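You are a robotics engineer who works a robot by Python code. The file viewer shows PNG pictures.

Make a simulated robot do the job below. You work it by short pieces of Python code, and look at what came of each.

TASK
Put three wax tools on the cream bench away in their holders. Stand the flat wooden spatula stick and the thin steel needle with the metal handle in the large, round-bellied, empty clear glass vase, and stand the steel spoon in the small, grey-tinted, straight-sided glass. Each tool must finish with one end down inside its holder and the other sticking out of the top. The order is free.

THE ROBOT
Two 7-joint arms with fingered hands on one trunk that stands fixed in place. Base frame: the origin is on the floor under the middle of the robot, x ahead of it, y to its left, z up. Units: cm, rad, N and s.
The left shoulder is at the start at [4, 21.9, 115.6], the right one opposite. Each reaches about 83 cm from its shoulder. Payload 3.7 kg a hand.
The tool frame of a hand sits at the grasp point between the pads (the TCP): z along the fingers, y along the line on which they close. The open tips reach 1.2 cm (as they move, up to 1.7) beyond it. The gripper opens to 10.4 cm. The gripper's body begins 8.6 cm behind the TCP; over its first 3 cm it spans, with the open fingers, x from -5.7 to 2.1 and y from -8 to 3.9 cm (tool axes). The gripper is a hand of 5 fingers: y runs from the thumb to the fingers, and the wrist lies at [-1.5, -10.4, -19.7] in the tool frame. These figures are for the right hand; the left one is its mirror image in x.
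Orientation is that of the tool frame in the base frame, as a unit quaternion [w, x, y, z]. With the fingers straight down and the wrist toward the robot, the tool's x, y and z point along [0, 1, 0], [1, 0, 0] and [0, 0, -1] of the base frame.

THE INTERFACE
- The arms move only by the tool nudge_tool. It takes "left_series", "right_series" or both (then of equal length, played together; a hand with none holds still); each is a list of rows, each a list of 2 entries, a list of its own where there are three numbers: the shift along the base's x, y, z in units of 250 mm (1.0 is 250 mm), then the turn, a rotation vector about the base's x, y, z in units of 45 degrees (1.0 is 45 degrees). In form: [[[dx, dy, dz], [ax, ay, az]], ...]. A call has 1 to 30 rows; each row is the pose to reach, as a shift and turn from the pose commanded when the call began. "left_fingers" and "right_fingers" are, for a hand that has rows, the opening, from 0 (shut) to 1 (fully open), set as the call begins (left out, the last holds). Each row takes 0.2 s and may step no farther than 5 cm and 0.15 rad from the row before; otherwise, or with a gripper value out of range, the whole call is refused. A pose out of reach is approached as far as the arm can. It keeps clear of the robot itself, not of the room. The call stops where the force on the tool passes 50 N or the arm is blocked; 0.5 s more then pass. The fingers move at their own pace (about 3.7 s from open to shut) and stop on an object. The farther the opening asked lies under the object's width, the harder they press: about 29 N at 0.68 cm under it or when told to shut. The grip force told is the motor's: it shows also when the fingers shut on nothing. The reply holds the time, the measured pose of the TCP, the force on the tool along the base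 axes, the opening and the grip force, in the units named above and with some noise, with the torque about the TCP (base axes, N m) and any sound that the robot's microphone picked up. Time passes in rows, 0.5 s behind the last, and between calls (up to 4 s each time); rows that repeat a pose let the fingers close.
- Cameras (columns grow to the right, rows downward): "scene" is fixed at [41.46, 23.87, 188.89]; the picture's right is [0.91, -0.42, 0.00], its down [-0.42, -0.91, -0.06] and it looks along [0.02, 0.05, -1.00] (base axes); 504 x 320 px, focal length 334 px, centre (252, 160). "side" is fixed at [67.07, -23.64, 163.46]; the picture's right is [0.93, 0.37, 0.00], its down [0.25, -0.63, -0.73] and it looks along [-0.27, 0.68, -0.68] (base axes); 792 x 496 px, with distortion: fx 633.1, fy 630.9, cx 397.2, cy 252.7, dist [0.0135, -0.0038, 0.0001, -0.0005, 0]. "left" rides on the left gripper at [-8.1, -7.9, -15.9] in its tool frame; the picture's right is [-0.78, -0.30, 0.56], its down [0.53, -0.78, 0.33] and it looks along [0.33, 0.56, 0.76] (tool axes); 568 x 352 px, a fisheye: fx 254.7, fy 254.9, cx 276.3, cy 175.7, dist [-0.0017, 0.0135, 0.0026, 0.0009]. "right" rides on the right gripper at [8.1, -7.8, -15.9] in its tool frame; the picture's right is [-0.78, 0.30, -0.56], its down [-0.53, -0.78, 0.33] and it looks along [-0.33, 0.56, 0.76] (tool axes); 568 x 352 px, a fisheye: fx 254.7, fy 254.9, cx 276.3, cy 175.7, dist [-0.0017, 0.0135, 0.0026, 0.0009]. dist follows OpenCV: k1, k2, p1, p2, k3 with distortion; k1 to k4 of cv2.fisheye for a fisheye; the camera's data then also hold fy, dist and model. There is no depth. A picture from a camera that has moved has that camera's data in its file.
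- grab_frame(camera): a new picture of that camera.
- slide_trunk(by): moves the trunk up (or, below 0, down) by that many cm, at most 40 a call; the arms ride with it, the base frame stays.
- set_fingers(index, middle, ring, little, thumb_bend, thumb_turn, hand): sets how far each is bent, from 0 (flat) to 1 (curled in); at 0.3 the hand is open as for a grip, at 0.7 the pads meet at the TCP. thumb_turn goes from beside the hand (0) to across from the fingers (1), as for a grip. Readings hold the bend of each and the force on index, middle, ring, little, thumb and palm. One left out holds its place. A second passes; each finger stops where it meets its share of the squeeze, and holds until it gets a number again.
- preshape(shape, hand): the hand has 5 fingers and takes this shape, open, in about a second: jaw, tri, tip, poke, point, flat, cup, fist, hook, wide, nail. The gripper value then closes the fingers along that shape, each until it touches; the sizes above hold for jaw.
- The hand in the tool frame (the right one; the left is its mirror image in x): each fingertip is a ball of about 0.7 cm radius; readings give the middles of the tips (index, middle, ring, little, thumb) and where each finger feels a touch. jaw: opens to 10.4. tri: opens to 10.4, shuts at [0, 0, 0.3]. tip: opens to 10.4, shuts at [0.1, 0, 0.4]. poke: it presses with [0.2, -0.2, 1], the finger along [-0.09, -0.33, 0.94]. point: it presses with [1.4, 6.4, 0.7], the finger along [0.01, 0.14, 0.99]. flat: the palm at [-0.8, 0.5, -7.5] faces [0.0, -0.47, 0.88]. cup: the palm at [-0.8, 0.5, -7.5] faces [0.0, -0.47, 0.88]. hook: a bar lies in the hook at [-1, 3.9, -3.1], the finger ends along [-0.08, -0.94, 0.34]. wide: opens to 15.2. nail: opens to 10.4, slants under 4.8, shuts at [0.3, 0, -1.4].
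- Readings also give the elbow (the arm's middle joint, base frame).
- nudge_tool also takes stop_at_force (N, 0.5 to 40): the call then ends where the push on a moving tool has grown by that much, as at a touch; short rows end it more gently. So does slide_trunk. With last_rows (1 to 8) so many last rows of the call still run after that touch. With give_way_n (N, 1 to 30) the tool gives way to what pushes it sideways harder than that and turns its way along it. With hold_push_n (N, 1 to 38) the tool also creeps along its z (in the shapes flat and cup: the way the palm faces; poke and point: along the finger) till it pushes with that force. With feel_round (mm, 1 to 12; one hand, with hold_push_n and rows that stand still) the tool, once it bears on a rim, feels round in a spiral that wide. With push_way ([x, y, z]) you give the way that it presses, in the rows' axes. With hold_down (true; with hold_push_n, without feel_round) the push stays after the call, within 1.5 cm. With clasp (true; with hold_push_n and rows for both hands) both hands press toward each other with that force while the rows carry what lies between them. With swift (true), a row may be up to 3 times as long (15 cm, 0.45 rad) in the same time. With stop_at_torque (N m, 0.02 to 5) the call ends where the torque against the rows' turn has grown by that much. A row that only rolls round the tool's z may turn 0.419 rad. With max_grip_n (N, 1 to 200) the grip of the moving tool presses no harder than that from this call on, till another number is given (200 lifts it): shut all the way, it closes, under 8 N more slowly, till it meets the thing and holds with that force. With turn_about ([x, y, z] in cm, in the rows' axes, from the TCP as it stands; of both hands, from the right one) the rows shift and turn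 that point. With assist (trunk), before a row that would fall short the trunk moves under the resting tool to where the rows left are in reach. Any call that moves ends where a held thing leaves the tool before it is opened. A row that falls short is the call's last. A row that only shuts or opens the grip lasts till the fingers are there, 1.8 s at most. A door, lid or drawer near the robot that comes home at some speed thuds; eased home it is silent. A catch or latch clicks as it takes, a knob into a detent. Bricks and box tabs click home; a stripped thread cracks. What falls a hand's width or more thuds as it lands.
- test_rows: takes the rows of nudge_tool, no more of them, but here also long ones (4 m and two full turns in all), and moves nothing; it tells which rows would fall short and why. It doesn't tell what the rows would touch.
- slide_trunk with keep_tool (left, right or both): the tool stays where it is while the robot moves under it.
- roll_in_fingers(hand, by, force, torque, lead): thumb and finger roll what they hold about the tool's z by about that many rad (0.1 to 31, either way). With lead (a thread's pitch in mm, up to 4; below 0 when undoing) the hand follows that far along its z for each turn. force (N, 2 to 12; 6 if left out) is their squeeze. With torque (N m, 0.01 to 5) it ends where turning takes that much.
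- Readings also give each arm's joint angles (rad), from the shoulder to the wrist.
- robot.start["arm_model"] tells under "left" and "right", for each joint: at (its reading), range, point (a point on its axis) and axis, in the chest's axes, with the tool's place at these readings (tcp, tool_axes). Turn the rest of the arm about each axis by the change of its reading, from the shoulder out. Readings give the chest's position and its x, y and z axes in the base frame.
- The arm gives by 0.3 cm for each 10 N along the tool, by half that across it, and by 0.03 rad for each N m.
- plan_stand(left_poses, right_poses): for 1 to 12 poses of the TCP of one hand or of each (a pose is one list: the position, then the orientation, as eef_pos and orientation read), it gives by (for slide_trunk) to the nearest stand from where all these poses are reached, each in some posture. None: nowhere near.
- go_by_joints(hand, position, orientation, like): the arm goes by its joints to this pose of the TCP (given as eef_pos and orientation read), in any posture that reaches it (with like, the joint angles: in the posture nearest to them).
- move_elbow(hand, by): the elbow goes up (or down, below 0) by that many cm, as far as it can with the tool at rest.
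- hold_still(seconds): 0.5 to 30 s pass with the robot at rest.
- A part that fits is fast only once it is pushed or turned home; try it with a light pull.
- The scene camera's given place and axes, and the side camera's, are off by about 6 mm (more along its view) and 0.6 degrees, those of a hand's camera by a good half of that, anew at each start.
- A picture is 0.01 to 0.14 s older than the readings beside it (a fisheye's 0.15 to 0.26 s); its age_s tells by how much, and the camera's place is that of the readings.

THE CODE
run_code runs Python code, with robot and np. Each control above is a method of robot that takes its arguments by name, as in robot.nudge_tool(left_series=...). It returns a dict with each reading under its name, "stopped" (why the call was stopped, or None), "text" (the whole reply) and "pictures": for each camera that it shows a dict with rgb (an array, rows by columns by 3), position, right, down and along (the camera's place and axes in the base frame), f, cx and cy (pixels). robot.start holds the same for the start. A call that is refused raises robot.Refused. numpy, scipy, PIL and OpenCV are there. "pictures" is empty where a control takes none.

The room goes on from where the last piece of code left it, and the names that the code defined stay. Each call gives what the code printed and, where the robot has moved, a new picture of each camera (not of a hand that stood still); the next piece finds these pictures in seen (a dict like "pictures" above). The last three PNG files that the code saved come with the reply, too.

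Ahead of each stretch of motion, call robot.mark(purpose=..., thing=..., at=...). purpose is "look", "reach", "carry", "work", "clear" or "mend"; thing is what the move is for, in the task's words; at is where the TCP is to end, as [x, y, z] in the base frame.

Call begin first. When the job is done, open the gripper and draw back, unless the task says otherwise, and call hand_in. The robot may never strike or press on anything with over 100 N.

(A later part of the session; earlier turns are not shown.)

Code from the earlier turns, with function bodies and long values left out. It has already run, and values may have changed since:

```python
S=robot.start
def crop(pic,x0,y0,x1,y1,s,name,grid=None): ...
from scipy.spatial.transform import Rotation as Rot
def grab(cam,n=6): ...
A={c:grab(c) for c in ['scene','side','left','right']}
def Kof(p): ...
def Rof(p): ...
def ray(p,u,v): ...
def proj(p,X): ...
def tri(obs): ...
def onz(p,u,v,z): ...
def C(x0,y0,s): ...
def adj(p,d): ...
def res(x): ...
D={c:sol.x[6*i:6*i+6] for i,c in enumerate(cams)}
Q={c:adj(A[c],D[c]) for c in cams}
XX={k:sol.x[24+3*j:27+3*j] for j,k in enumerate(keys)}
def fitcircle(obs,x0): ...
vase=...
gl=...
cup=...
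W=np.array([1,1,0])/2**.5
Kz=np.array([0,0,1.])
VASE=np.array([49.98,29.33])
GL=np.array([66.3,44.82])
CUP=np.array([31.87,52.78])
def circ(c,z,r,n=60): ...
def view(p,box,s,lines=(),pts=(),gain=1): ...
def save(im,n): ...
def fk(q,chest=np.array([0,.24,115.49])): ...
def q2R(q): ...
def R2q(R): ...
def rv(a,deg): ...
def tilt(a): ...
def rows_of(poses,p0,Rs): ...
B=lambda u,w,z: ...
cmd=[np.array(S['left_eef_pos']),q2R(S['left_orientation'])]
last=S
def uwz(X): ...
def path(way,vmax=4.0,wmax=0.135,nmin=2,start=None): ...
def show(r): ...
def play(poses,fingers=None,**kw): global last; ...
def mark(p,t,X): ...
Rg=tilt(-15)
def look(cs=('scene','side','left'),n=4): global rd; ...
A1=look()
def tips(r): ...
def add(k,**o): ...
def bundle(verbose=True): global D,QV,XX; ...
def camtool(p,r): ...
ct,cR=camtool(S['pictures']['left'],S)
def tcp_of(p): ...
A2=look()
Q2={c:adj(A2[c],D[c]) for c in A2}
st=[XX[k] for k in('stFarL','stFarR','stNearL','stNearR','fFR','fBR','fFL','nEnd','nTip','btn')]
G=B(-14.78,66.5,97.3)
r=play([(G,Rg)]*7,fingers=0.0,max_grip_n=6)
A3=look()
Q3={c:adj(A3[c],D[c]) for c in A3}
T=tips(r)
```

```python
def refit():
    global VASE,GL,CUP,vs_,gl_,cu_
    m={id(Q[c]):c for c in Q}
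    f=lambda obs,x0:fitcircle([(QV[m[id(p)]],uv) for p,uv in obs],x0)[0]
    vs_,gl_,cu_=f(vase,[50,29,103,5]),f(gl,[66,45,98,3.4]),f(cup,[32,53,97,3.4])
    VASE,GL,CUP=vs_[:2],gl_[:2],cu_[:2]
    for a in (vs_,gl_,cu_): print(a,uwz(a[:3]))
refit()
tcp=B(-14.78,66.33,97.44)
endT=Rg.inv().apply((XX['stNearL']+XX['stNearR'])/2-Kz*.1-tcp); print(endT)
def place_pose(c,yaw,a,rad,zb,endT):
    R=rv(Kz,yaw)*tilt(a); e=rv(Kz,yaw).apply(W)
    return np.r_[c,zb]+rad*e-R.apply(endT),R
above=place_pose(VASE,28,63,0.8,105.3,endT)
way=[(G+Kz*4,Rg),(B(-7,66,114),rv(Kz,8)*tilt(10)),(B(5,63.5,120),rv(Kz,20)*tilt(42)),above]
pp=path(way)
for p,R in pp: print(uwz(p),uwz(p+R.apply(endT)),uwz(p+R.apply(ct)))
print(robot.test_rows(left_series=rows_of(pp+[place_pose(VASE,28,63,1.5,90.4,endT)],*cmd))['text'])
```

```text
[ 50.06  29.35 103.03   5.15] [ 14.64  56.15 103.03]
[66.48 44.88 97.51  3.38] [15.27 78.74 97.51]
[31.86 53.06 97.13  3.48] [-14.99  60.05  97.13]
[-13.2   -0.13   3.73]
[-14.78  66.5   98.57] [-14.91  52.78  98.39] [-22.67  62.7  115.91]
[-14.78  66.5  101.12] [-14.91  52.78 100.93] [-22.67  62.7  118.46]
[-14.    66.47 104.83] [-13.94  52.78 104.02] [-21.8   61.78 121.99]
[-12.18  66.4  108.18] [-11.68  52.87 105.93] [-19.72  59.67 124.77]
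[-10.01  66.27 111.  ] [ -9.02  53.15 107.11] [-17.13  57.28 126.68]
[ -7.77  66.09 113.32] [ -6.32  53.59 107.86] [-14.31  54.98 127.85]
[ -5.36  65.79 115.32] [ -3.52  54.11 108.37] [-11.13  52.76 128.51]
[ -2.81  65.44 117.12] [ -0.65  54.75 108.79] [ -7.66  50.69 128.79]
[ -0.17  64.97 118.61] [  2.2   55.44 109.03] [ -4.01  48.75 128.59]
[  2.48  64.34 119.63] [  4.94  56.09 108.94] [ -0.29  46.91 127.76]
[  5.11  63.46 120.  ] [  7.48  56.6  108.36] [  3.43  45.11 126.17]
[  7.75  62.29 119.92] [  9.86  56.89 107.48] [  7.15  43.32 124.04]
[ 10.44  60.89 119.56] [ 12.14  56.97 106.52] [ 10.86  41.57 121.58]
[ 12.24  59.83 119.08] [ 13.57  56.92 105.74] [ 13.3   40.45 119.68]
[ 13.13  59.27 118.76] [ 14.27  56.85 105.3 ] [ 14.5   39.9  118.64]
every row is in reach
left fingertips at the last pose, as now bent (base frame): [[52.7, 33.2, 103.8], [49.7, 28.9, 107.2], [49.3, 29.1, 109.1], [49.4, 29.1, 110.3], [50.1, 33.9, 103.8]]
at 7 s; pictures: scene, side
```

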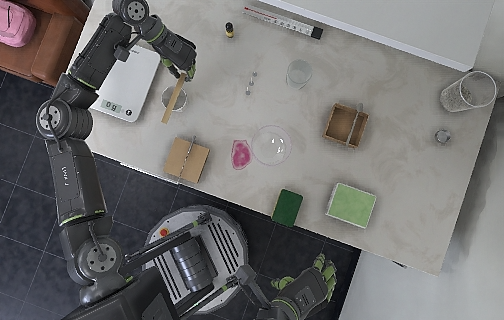

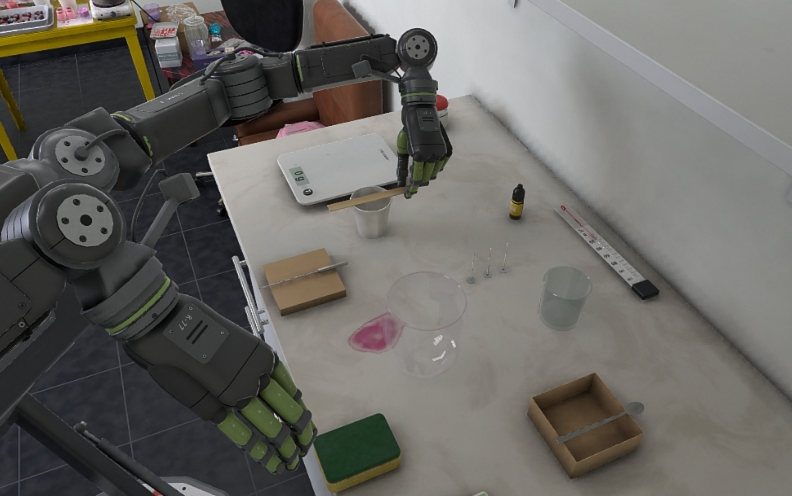

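```python
way=[(G+Kz*5,Rg),(B(-12.5,66.3,110.5),rv(Kz,2)*tilt(-6)),(B(-5,65.6,117),rv(Kz,10)*tilt(16)),(B(5,63.5,120),rv(Kz,20)*tilt(42)),above]
mark('carry','flat wooden spatula stick',place_pose(VASE,28,63,1.5,90.4,endT)[0])
r=play(path(way))
A4=look(); Q4={c:adj(A4[c],D[c]) for c in A4}; T=tips(r)
def held(r,eT): return np.array(r['left_eef_pos'])+q2R(r['left_orientation']).apply(eT)
E=held(r,endT); rim=circ(VASE,vs_[2],vs_[3])
save(view(Q4['left'],(240,40,560,290),4,[rim,circ(VASE,90.4,2.5)],[E,T[0],T[4]]),'a.png')
save(view(Q4['side'],(320,110,520,390),4,[rim],[E,T[0],T[4]]),'b.png')
```

```text
t 10.9 stopped None
uwz [ 13.1   59.16 119.04] cmd [ 13.13  59.27 118.76] rot err deg [-0.13  0.07 -0.05]
  left_eef_pos [51.1, 32.57, 119.04]
  left_force [-0.4, -0.3, 0.5]
  left_ft_torque [0.04, 0.01, 0.01]
  left_opening 1.26
  left_grasp_force 6.1
  left_shape tip
  left_bend [0.64, 1.0, 1.0, 1.0, 0.65, 1.0]
  left_finger forces [5.4, 0.1, 0.0, 0.1, 5.4, 0.1]
  left_fingertips [[0.04, 1.31, 0.36], [0.85, -0.15, -5.84], [2.5, -0.54, -6.48], [3.72, -0.57, -7.11], [0.02, -1.44, 0.27]]
  left_touch [[-0.08, 0.9, 0.4], None, None, None, [-0.03, -0.78, 0.3]]
  left_joint angles [1.534, 0.817, -1.025, 2.063, 0.463, -1.988, -0.063]
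  left_elbow [27.22, 44.18, 115.91]
  chest position [0.21, 0.11, 115.7]
extra {'left_touch': [[-0.08, 0.9, 0.4], None, None, None, [-0.03, -0.78, 0.3]], "left joints allow a turn about the tool's z of": [2.443, -1.222]}
at 11 s; pictures: scene, left, side, a.png, b.png
```

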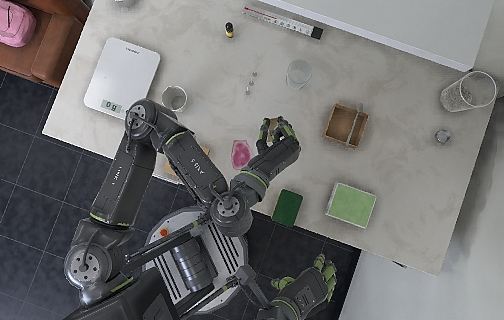

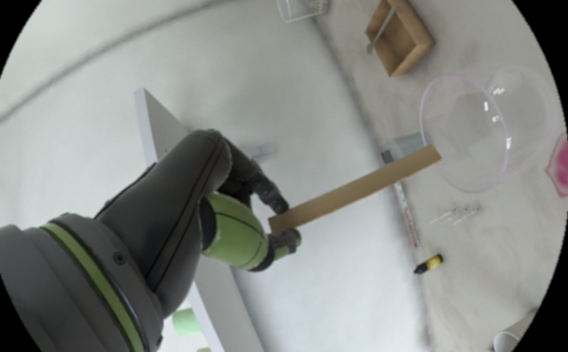

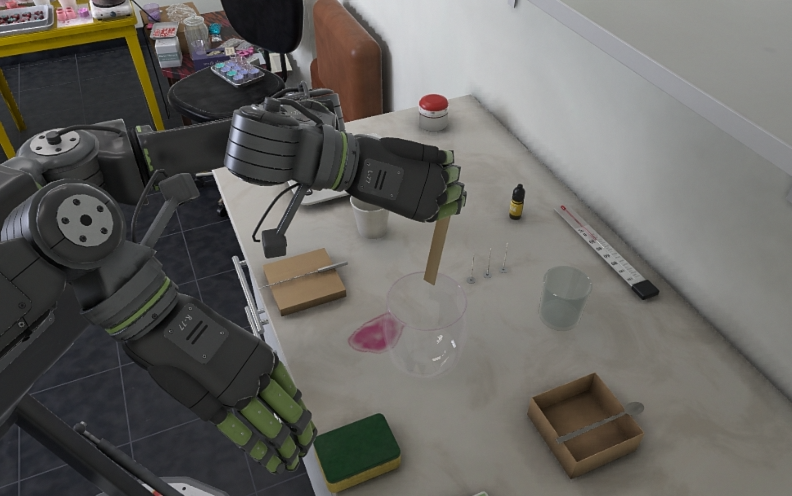

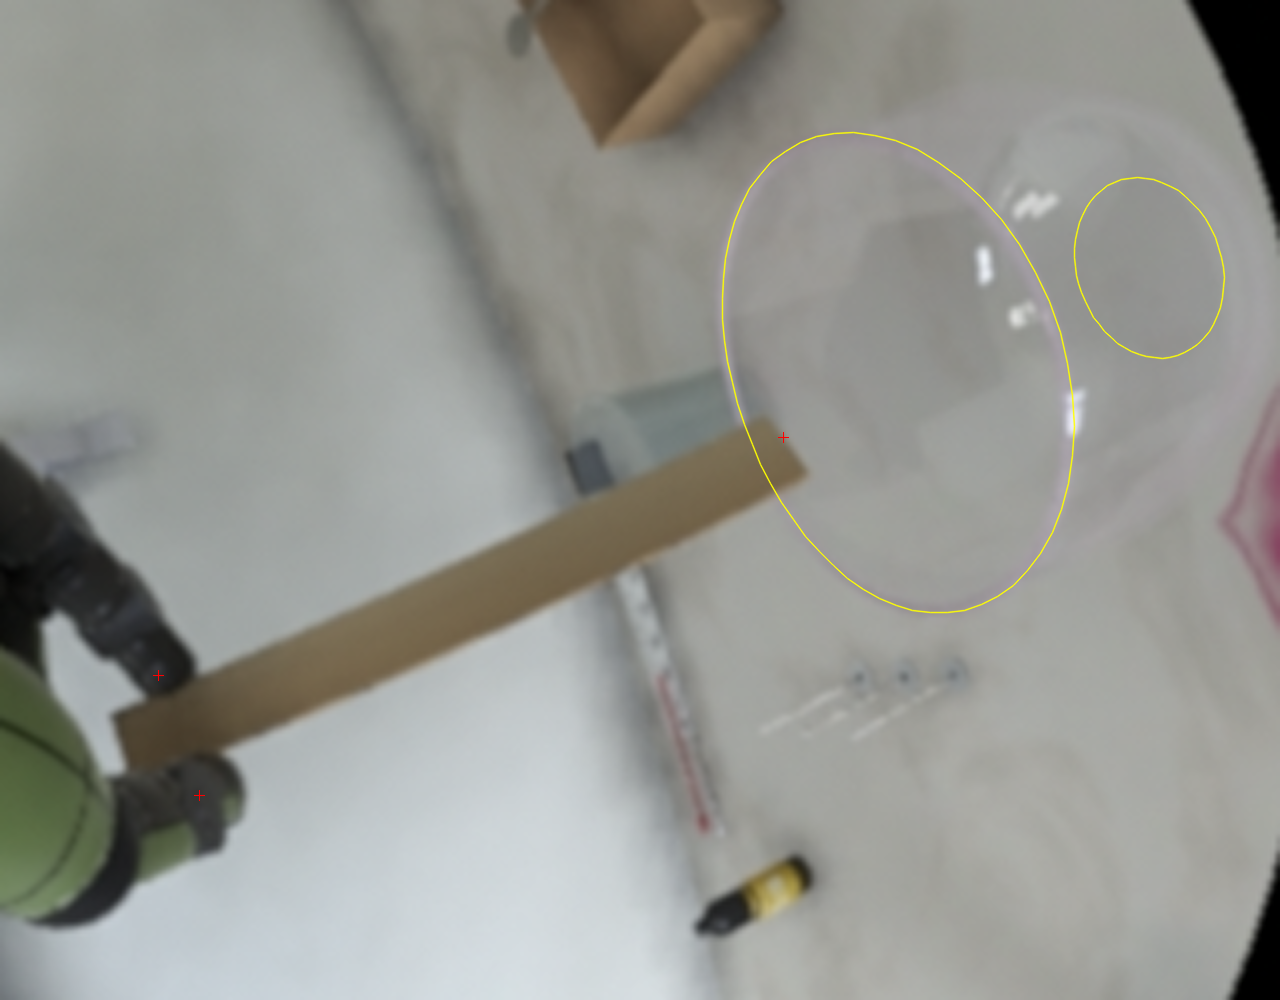

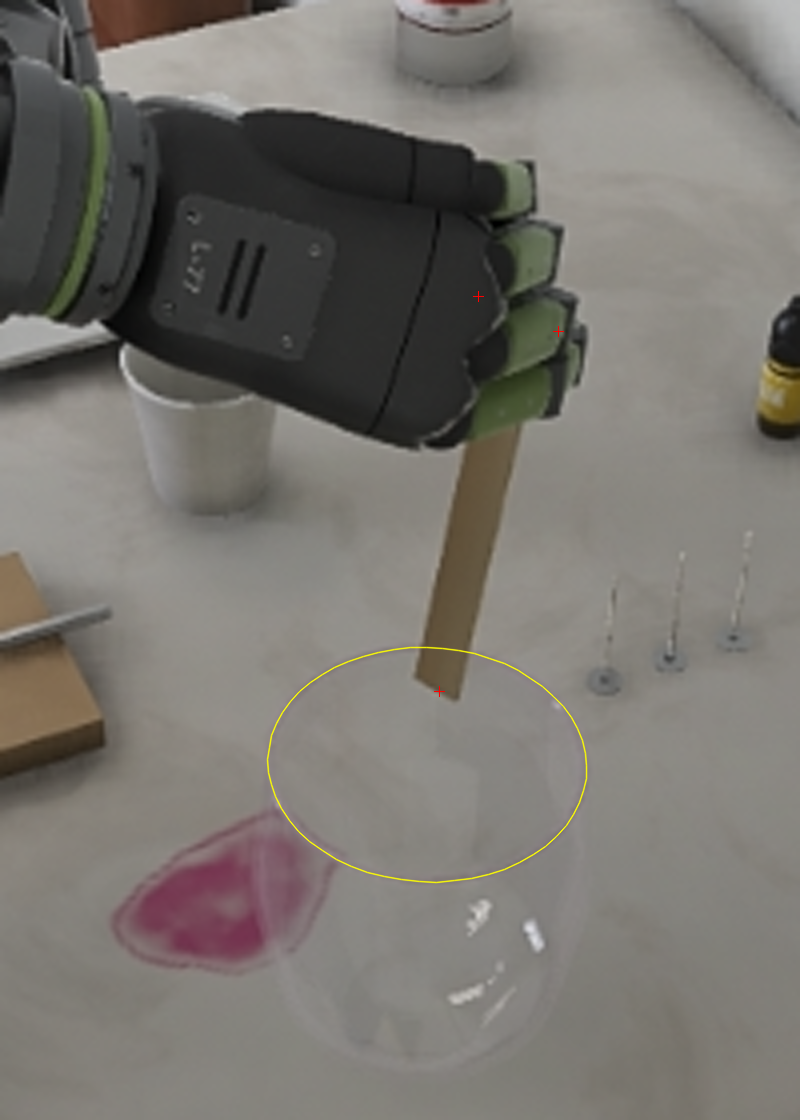

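```python
endT=np.array([-13.2,-0.25,3.72])
low=place_pose(VASE,20,64.5,1.45,91.9,endT); fin=place_pose(VASE,20,64.5,1.45,89.9,endT)
pp=path([low],vmax=3)
print(robot.test_rows(left_series=rows_of(pp+[fin],*cmd))['text'])
mark('carry','flat wooden spatula stick',fin[0])
r=play(pp)
if not r['stopped']:
    r=play([(low[0]-Kz*0.2*i,low[1]) for i in range(1,11)],stop_at_force=1.5)
print(r['text'][:300]); print('end',uwz(held(r,endT)))
A5=look(); Q5={c:adj(A5[c],D[c]) for c in A5}; T=tips(r); E=held(r,endT)
save(view(Q5['left'],(240,60,520,310),4,[rim,circ(VASE,90.4,2.5)],[E,T[0],T[4]]),'a.png')
save(view(Q5['side'],(350,220,510,390),6,[rim],[E,T[0],T[4]]),'b.png')
```

```text
every row is in reach
left fingertips at the last pose, as now bent (base frame): [[53.2, 32.4, 103.4], [49.5, 28.2, 106.8], [49.3, 28.5, 108.6], [49.2, 28.5, 109.9], [50.7, 33.4, 103.4]]
t 12.6 stopped None
uwz [ 13.7   59.61 105.6 ] cmd [ 13.59  59.78 105.42] rot err deg [ 0.04 -0.03 -0.22]
  left_eef_pos [51.84, 32.46, 105.6]
  left_force [0.8, 0.6, 0.1]
  left_ft_torque [0.0, 0.02, -0.02]
  left_opening 1.26
  left_grasp_force 5.7
  left_shape tip
  left_bend [0.64, 1.0, 1.0, 1.0, 0.65, 1.0]
  left_finger forces [5.4, 0.0, 0.0, 0.0, 5.4, 0.1]
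  left_fingertips [[0.04, 1.31, 0.36], [0.85, -0.15, -5.84], [2.5, -0.54, -6.48], [3.72, -0.57, -7.11], [0.02, -1.44, 0.27]]
  left_touch [[-0.01, 0.88, 0.33], None, None, None, [0.01, -0.79, 0.31]]
  left_joint angles [1.225, 0.977, -1.168, 2.22, 0.244, -1.693, 0.105]
  left_elbow [22.25, 47.39, 109.97]
  chest position [0.2, 0.13, 115.68]
extra {'left_touch': [[-0.01, 0.88, 0.33], None, None, None, [0.01, -0.79, 0.31]], "left joints allow a turn about the tool's z of": [3.142, -3.142]}
t 15.0 stopped stopped in row 9 (left hand): the force on the tool changed by as much as was asked; the commanded pose now lies on the row's line, as far along as the tool got
uwz [ 13.53  59.65 104.11] cmd [ 13.53  59.65 104.11] rot err deg [0. 0. 0.]
  left_eef_pos [51.75, 32.61, 104.11]
  left_force [-0.1, -0.2, 0.7]
  left_ft_torque [-0.01, -0.02, 0.0]
  left_opening 1.25
  left_grasp_force 6.5
  left_shape tip
  left_bend [0.64, 1.0, 1.0, 1.0, 0.65, 1.0]
  left_finger forces [5.6, 0.0, 0.0, 0.0, 5.5, 0.0]
  left_fingertips [[0.04, 1.31, 0.36], [0.85, -0.15, -5.84], [2.5, -0.54, -6.48], [3.72, -0.57, -7.11], [0.02, -1.44, 0.27]]
  left_touch [[-0.04, 0.91, 0.41], None, None, None, [-0.02, -0.84, 0.28]]
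  left_joint angles [1.187, 0.986, -1.183, 2.22, 0.206, -1.67, 0.127]
  left_elbow [22.06, 47.48, 109.23]
  chest position [0.2, 0.13, 115.68]
extra {'left_touch': [[-0.04, 0.91, 0.41], None, None, None, [-0.02, -0.84, 0.28]], "left joints allow a turn about the tool's z of": [3.142, -3.142], 'stopped in row 9 (left hand)': "the force on the tool changed by as much as was asked; the commanded pose now lies on the row's line, as far along as the tool got"}
time_s: 15.0
left_eef_pos: [51.75, 32.61, 104.11]
left_orientation: [-0.286, 0.714, 0.452, 0.451]
left_force: [-0.1, -0.2, 0.7]
left_ft_torque: [-0.01, -0.02, 0.0]
left_opening: 1.25
left_grasp_force: 6.5
left_shape: tip
left_bend: [0.64, 1.0, 1.0, 1.0, 0.65, 1.0]
left_finger forces: [5.6, 0.0, 0.0,
end [14.07 57.39 90.59]
at 15 s; pictures: scene, left, side, a.png, b.png
```

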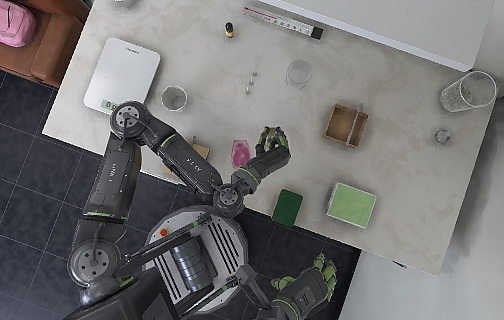

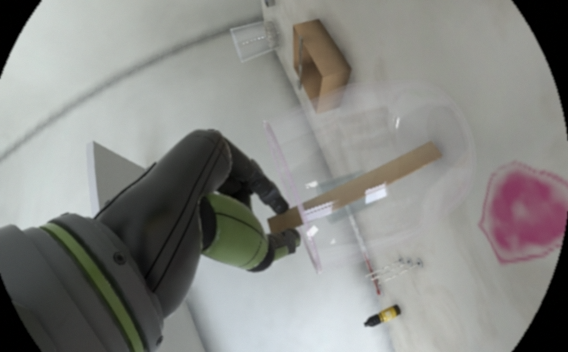

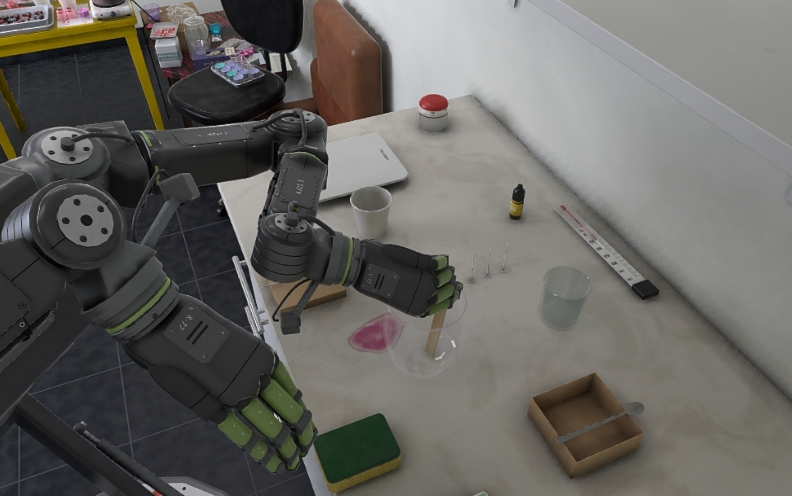

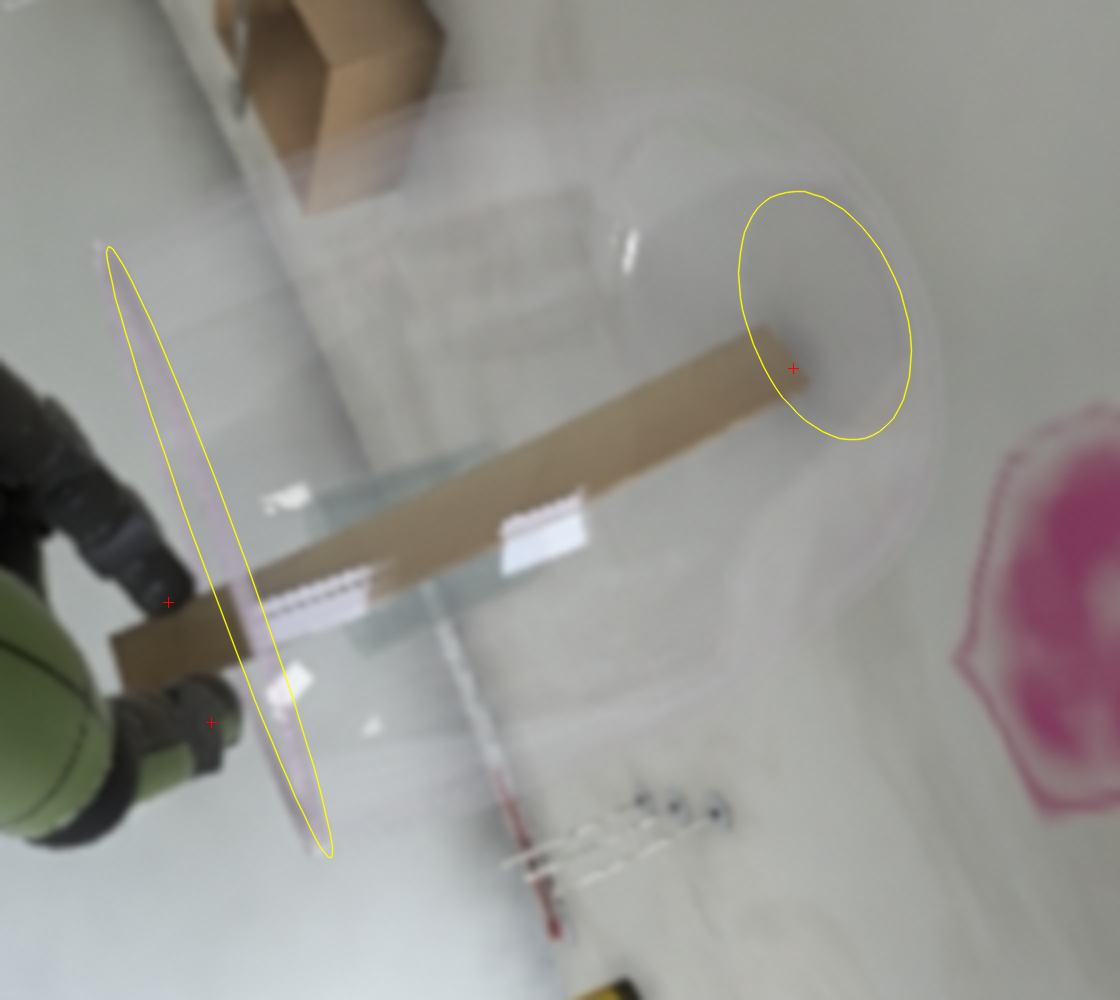

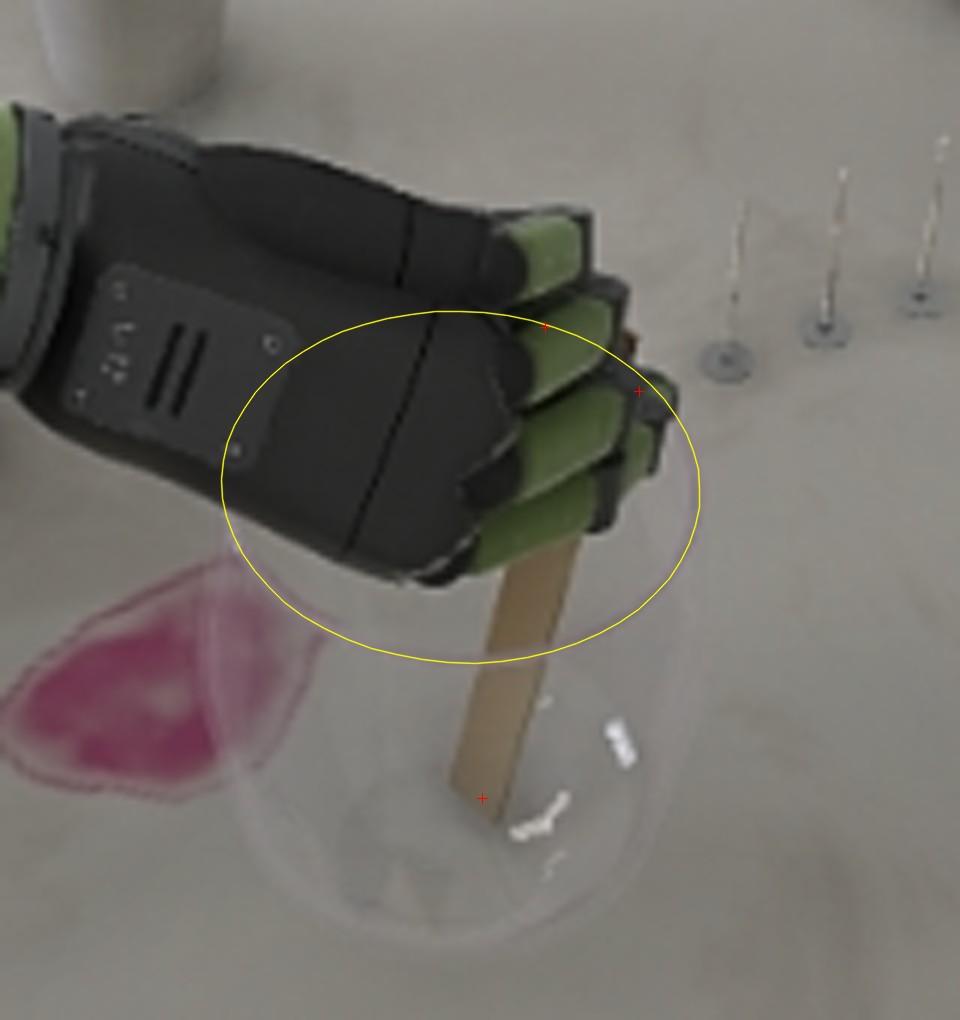

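```python
cmd[:]=[np.r_[low[0][:2],103.98],low[1]]
mark('clear','flat wooden spatula stick',cmd[0])
r=play([tuple(cmd)]*3,fingers=0.24)
A6=look(); Q6={c:adj(A6[c],D[c]) for c in A6}
save(view(Q6['left'],(240,60,520,310),4),'a.png')
save(np.hstack([view(Q6['side'],(350,220,510,390),5),view(Q6['scene'],(230,105,315,190),10)]),'b.png')
```

```text
t 16.7 stopped None
uwz [ 13.52  59.65 104.14] cmd [ 13.59  59.78 103.98] rot err deg [ 0.12  0.02 -0.17]
  left_eef_pos [51.74, 32.62, 104.14]
  left_force [0.2, -0.1, 0.0]
  left_mean force [-0.1, -0.14, 0.07]
  left_ft_torque [-0.01, -0.01, 0.03]
  left_opening 2.66
  left_grasp_force 0.0
  left_shape tip
  left_bend [0.6, 0.94, 0.95, 0.96, 0.6, 1.0]
  left_finger forces [0.0, 0.1, 0.0, 0.1, 0.1, 0.0]
  left_fingertips [[-0.01, 2.01, 0.41], [0.86, -0.42, -4.8], [2.53, -0.69, -5.66], [3.71, -0.74, -6.22], [0.07, -2.03, 0.26]]
  left_joint angles [1.187, 0.986, -1.183, 2.22, 0.206, -1.67, 0.127]
  left_elbow [22.06, 47.48, 109.23]
  chest position [0.19, 0.13, 115.68]
extra {'left_mean force': [-0.1, -0.14, 0.07], 'right_mean force': [0.02, -0.15, 0.03], "left joints allow a turn about the tool's z of": [3.142, -3.142]}
at 17 s; pictures: scene, left, side, a.png, b.png
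```

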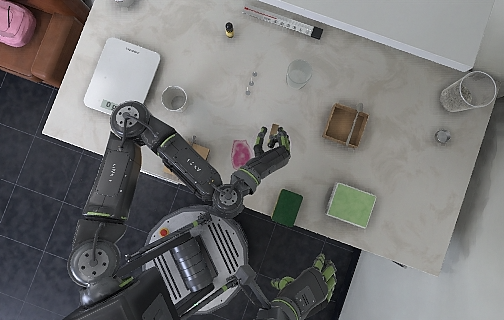

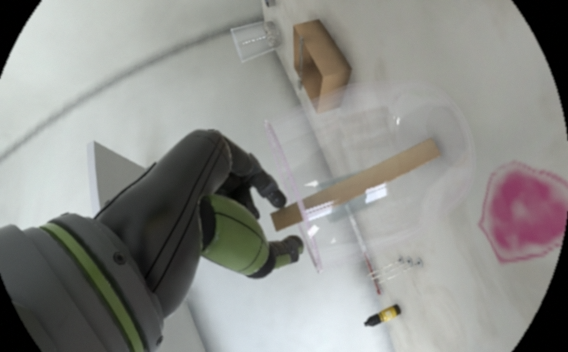

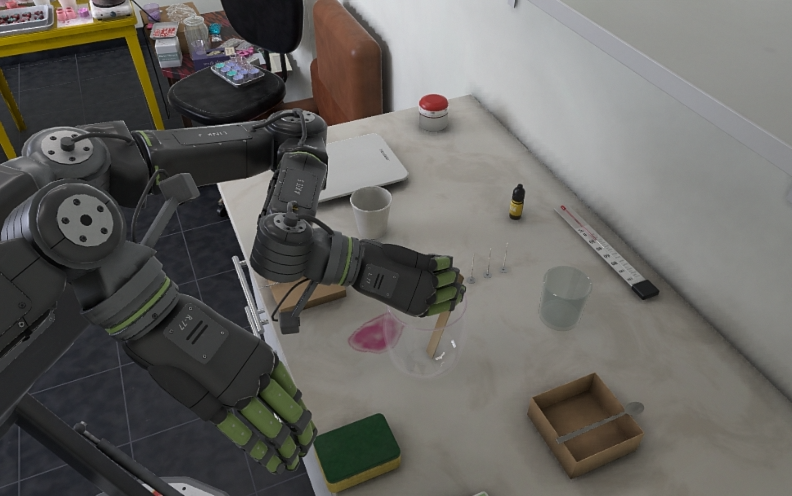

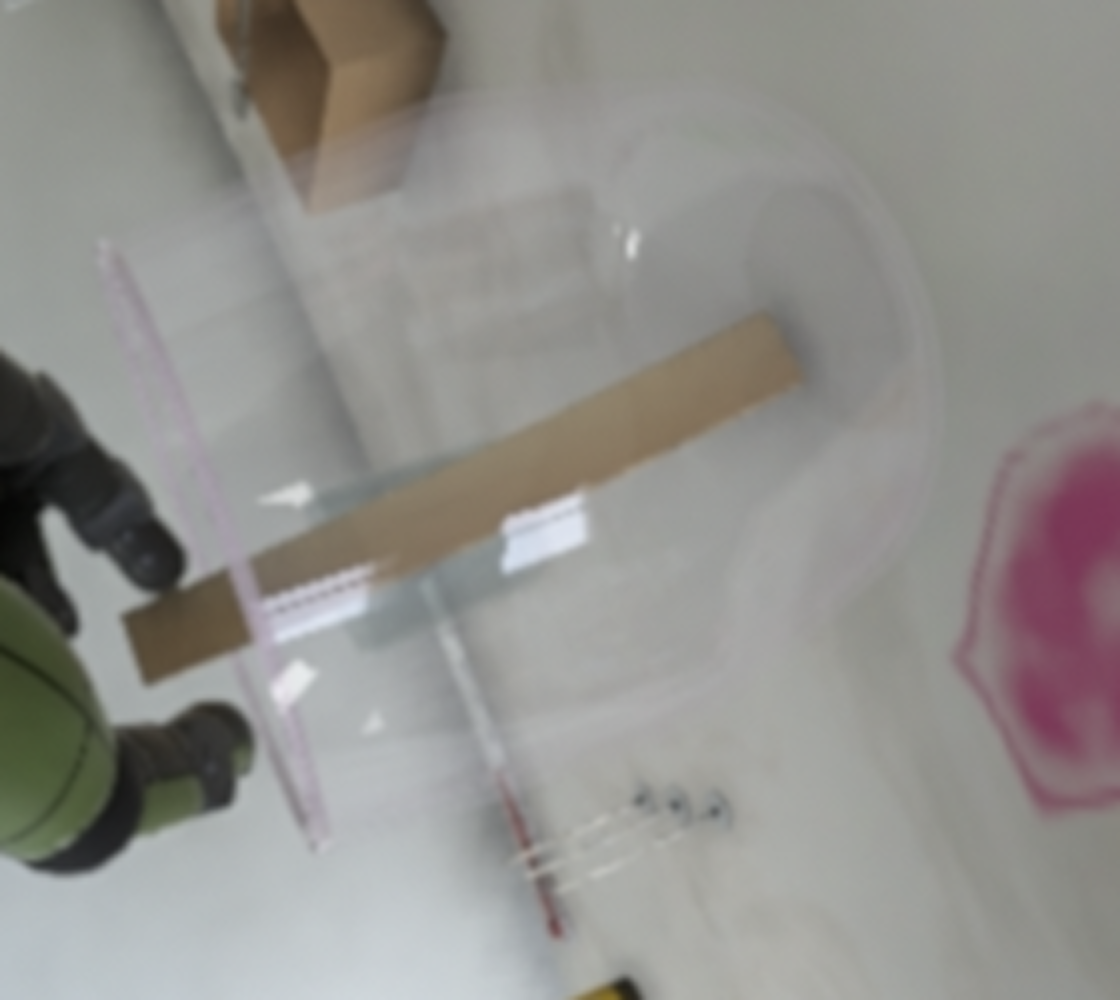

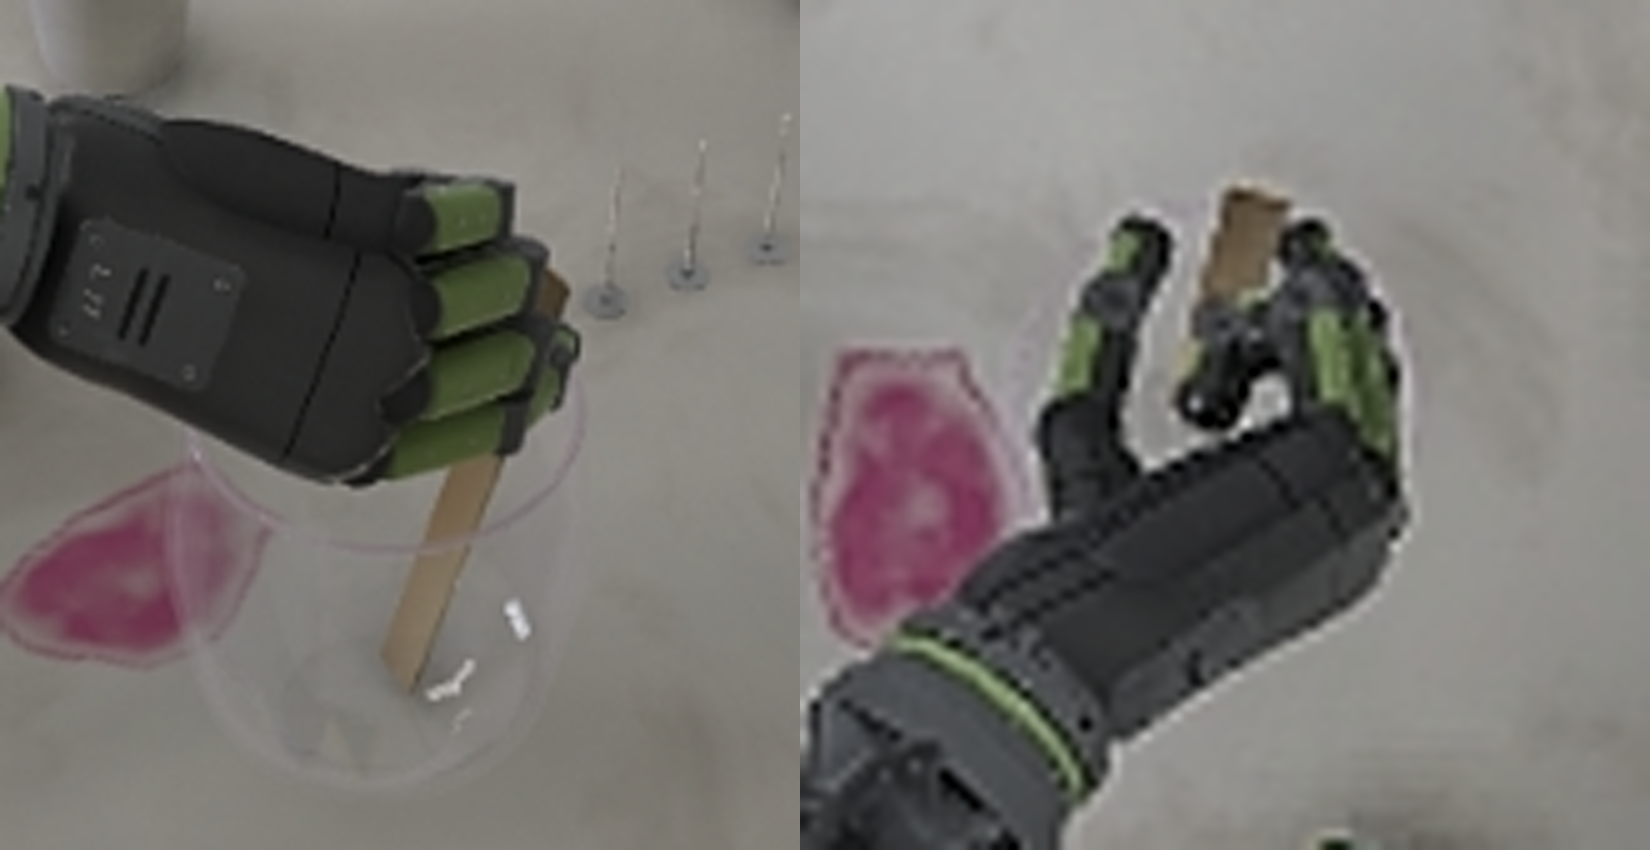

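```python
e=rv(Kz,20).apply(W)
GN=B(-6.85,51.65,92.1); preN=GN-3.5*Rg.as_matrix()[:,2]
way=[(cmd[0]-2.2*e+2.5*Kz,cmd[1]),(B(9,54.5,109),rv(Kz,13)*tilt(44)),(B(-2,53.2,105),rv(Kz,3)*tilt(6)),(preN,Rg)]
pp=path(way)
for p,R in pp: print(uwz(p),uwz(p+R.apply([-1,4.5,-4])))
print(robot.test_rows(left_series=rows_of(pp+[(GN,Rg)],*cmd))['text'])
mark('reach','thin steel needle with the metal handle',GN)
r=play(pp,fingers=0.2)
A7=look(); Q7={c:adj(A7[c],D[c]) for c in A7}; T=tips(r); print(uwz(T[[0,4]]))
st=[XX[k] for k in('fFR','fBR','fFL','fBL','nEnd','nTip','nJ')]
save(view(Q7['left'],(220,90,500,330),5,[],list(T[[0,4]])+st),'a.png')
save(view(Q7['side'],(250,200,480,390),6,[],list(T[[0,4]])+st),'b.png')
```

```text
[ 14.02  58.99 104.93] [ 19.63  56.73 105.75]
[ 14.05  57.45 106.86] [ 19.65  55.18 107.7 ]
[ 12.08  56.11 108.24] [ 17.54  53.73 109.55]
[ 10.43  55.2  108.81] [ 15.74  52.77 110.61]
[  8.68  54.37 108.99] [ 13.83  51.98 111.25]
[  6.65  53.8  108.75] [ 11.65  51.53 111.42]
[  4.47  53.53 108.19] [  9.33  51.43 111.24]
[  2.24  53.42 107.36] [  6.97  51.56 110.73]
[  0.05  53.36 106.28] [  4.69  51.8  109.94]
[ -1.98  53.2  105.01] [  2.59  52.02 108.89]
[ -3.82  52.97 102.67] [  0.7   52.21 106.7 ]
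[-5.45 52.75 99.14] [ -0.95  52.42 103.25]
[-6.4  52.62 96.71] [ -1.9   52.55 100.83]
[-6.85 52.56 95.48] [-2.35 52.63 99.6 ]
every row is in reach
left fingertips at the last pose, as now bent (base frame): [[32.9, 39.7, 91.9], [32.8, 43.1, 96.6], [33.9, 44.5, 97.0], [34.7, 45.5, 97.3], [30.2, 42.6, 91.9]]
t 20.0 stopped None
uwz [-6.82 52.47 95.71] cmd [-6.85 52.56 95.48] rot err deg [-0.03 -0.36 -0.42]
  left_eef_pos [32.28, 41.92, 95.71]
  left_force [0.3, -0.5, -0.2]
  left_ft_torque [0.05, 0.01, -0.03]
  left_opening 2.05
  left_grasp_force 0.1
  left_shape tip
  left_bend [0.61, 0.93, 0.95, 0.96, 0.62, 1.0]
  left_finger forces [0.1, 0.0, 0.1, 0.0, 0.1, 0.1]
  left_fingertips [[-0.02, 1.66, 0.42], [0.86, -0.42, -4.8], [2.53, -0.69, -5.66], [3.57, -0.83, -6.18], [0.08, -1.78, 0.27]]
  left_joint angles [0.988, 1.784, -1.136, 1.817, 2.316, -1.126, -0.859]
  left_elbow [0.35, 53.22, 119.27]
  chest position [0.08, 0.16, 115.57]
extra {"left joints allow a turn about the tool's z of": [1.396, -2.094]}
[[-5.16 52.33 95.32]
 [-8.6  52.49 95.42]]
at 20 s; pictures: scene, left, side, a.png, b.png
```

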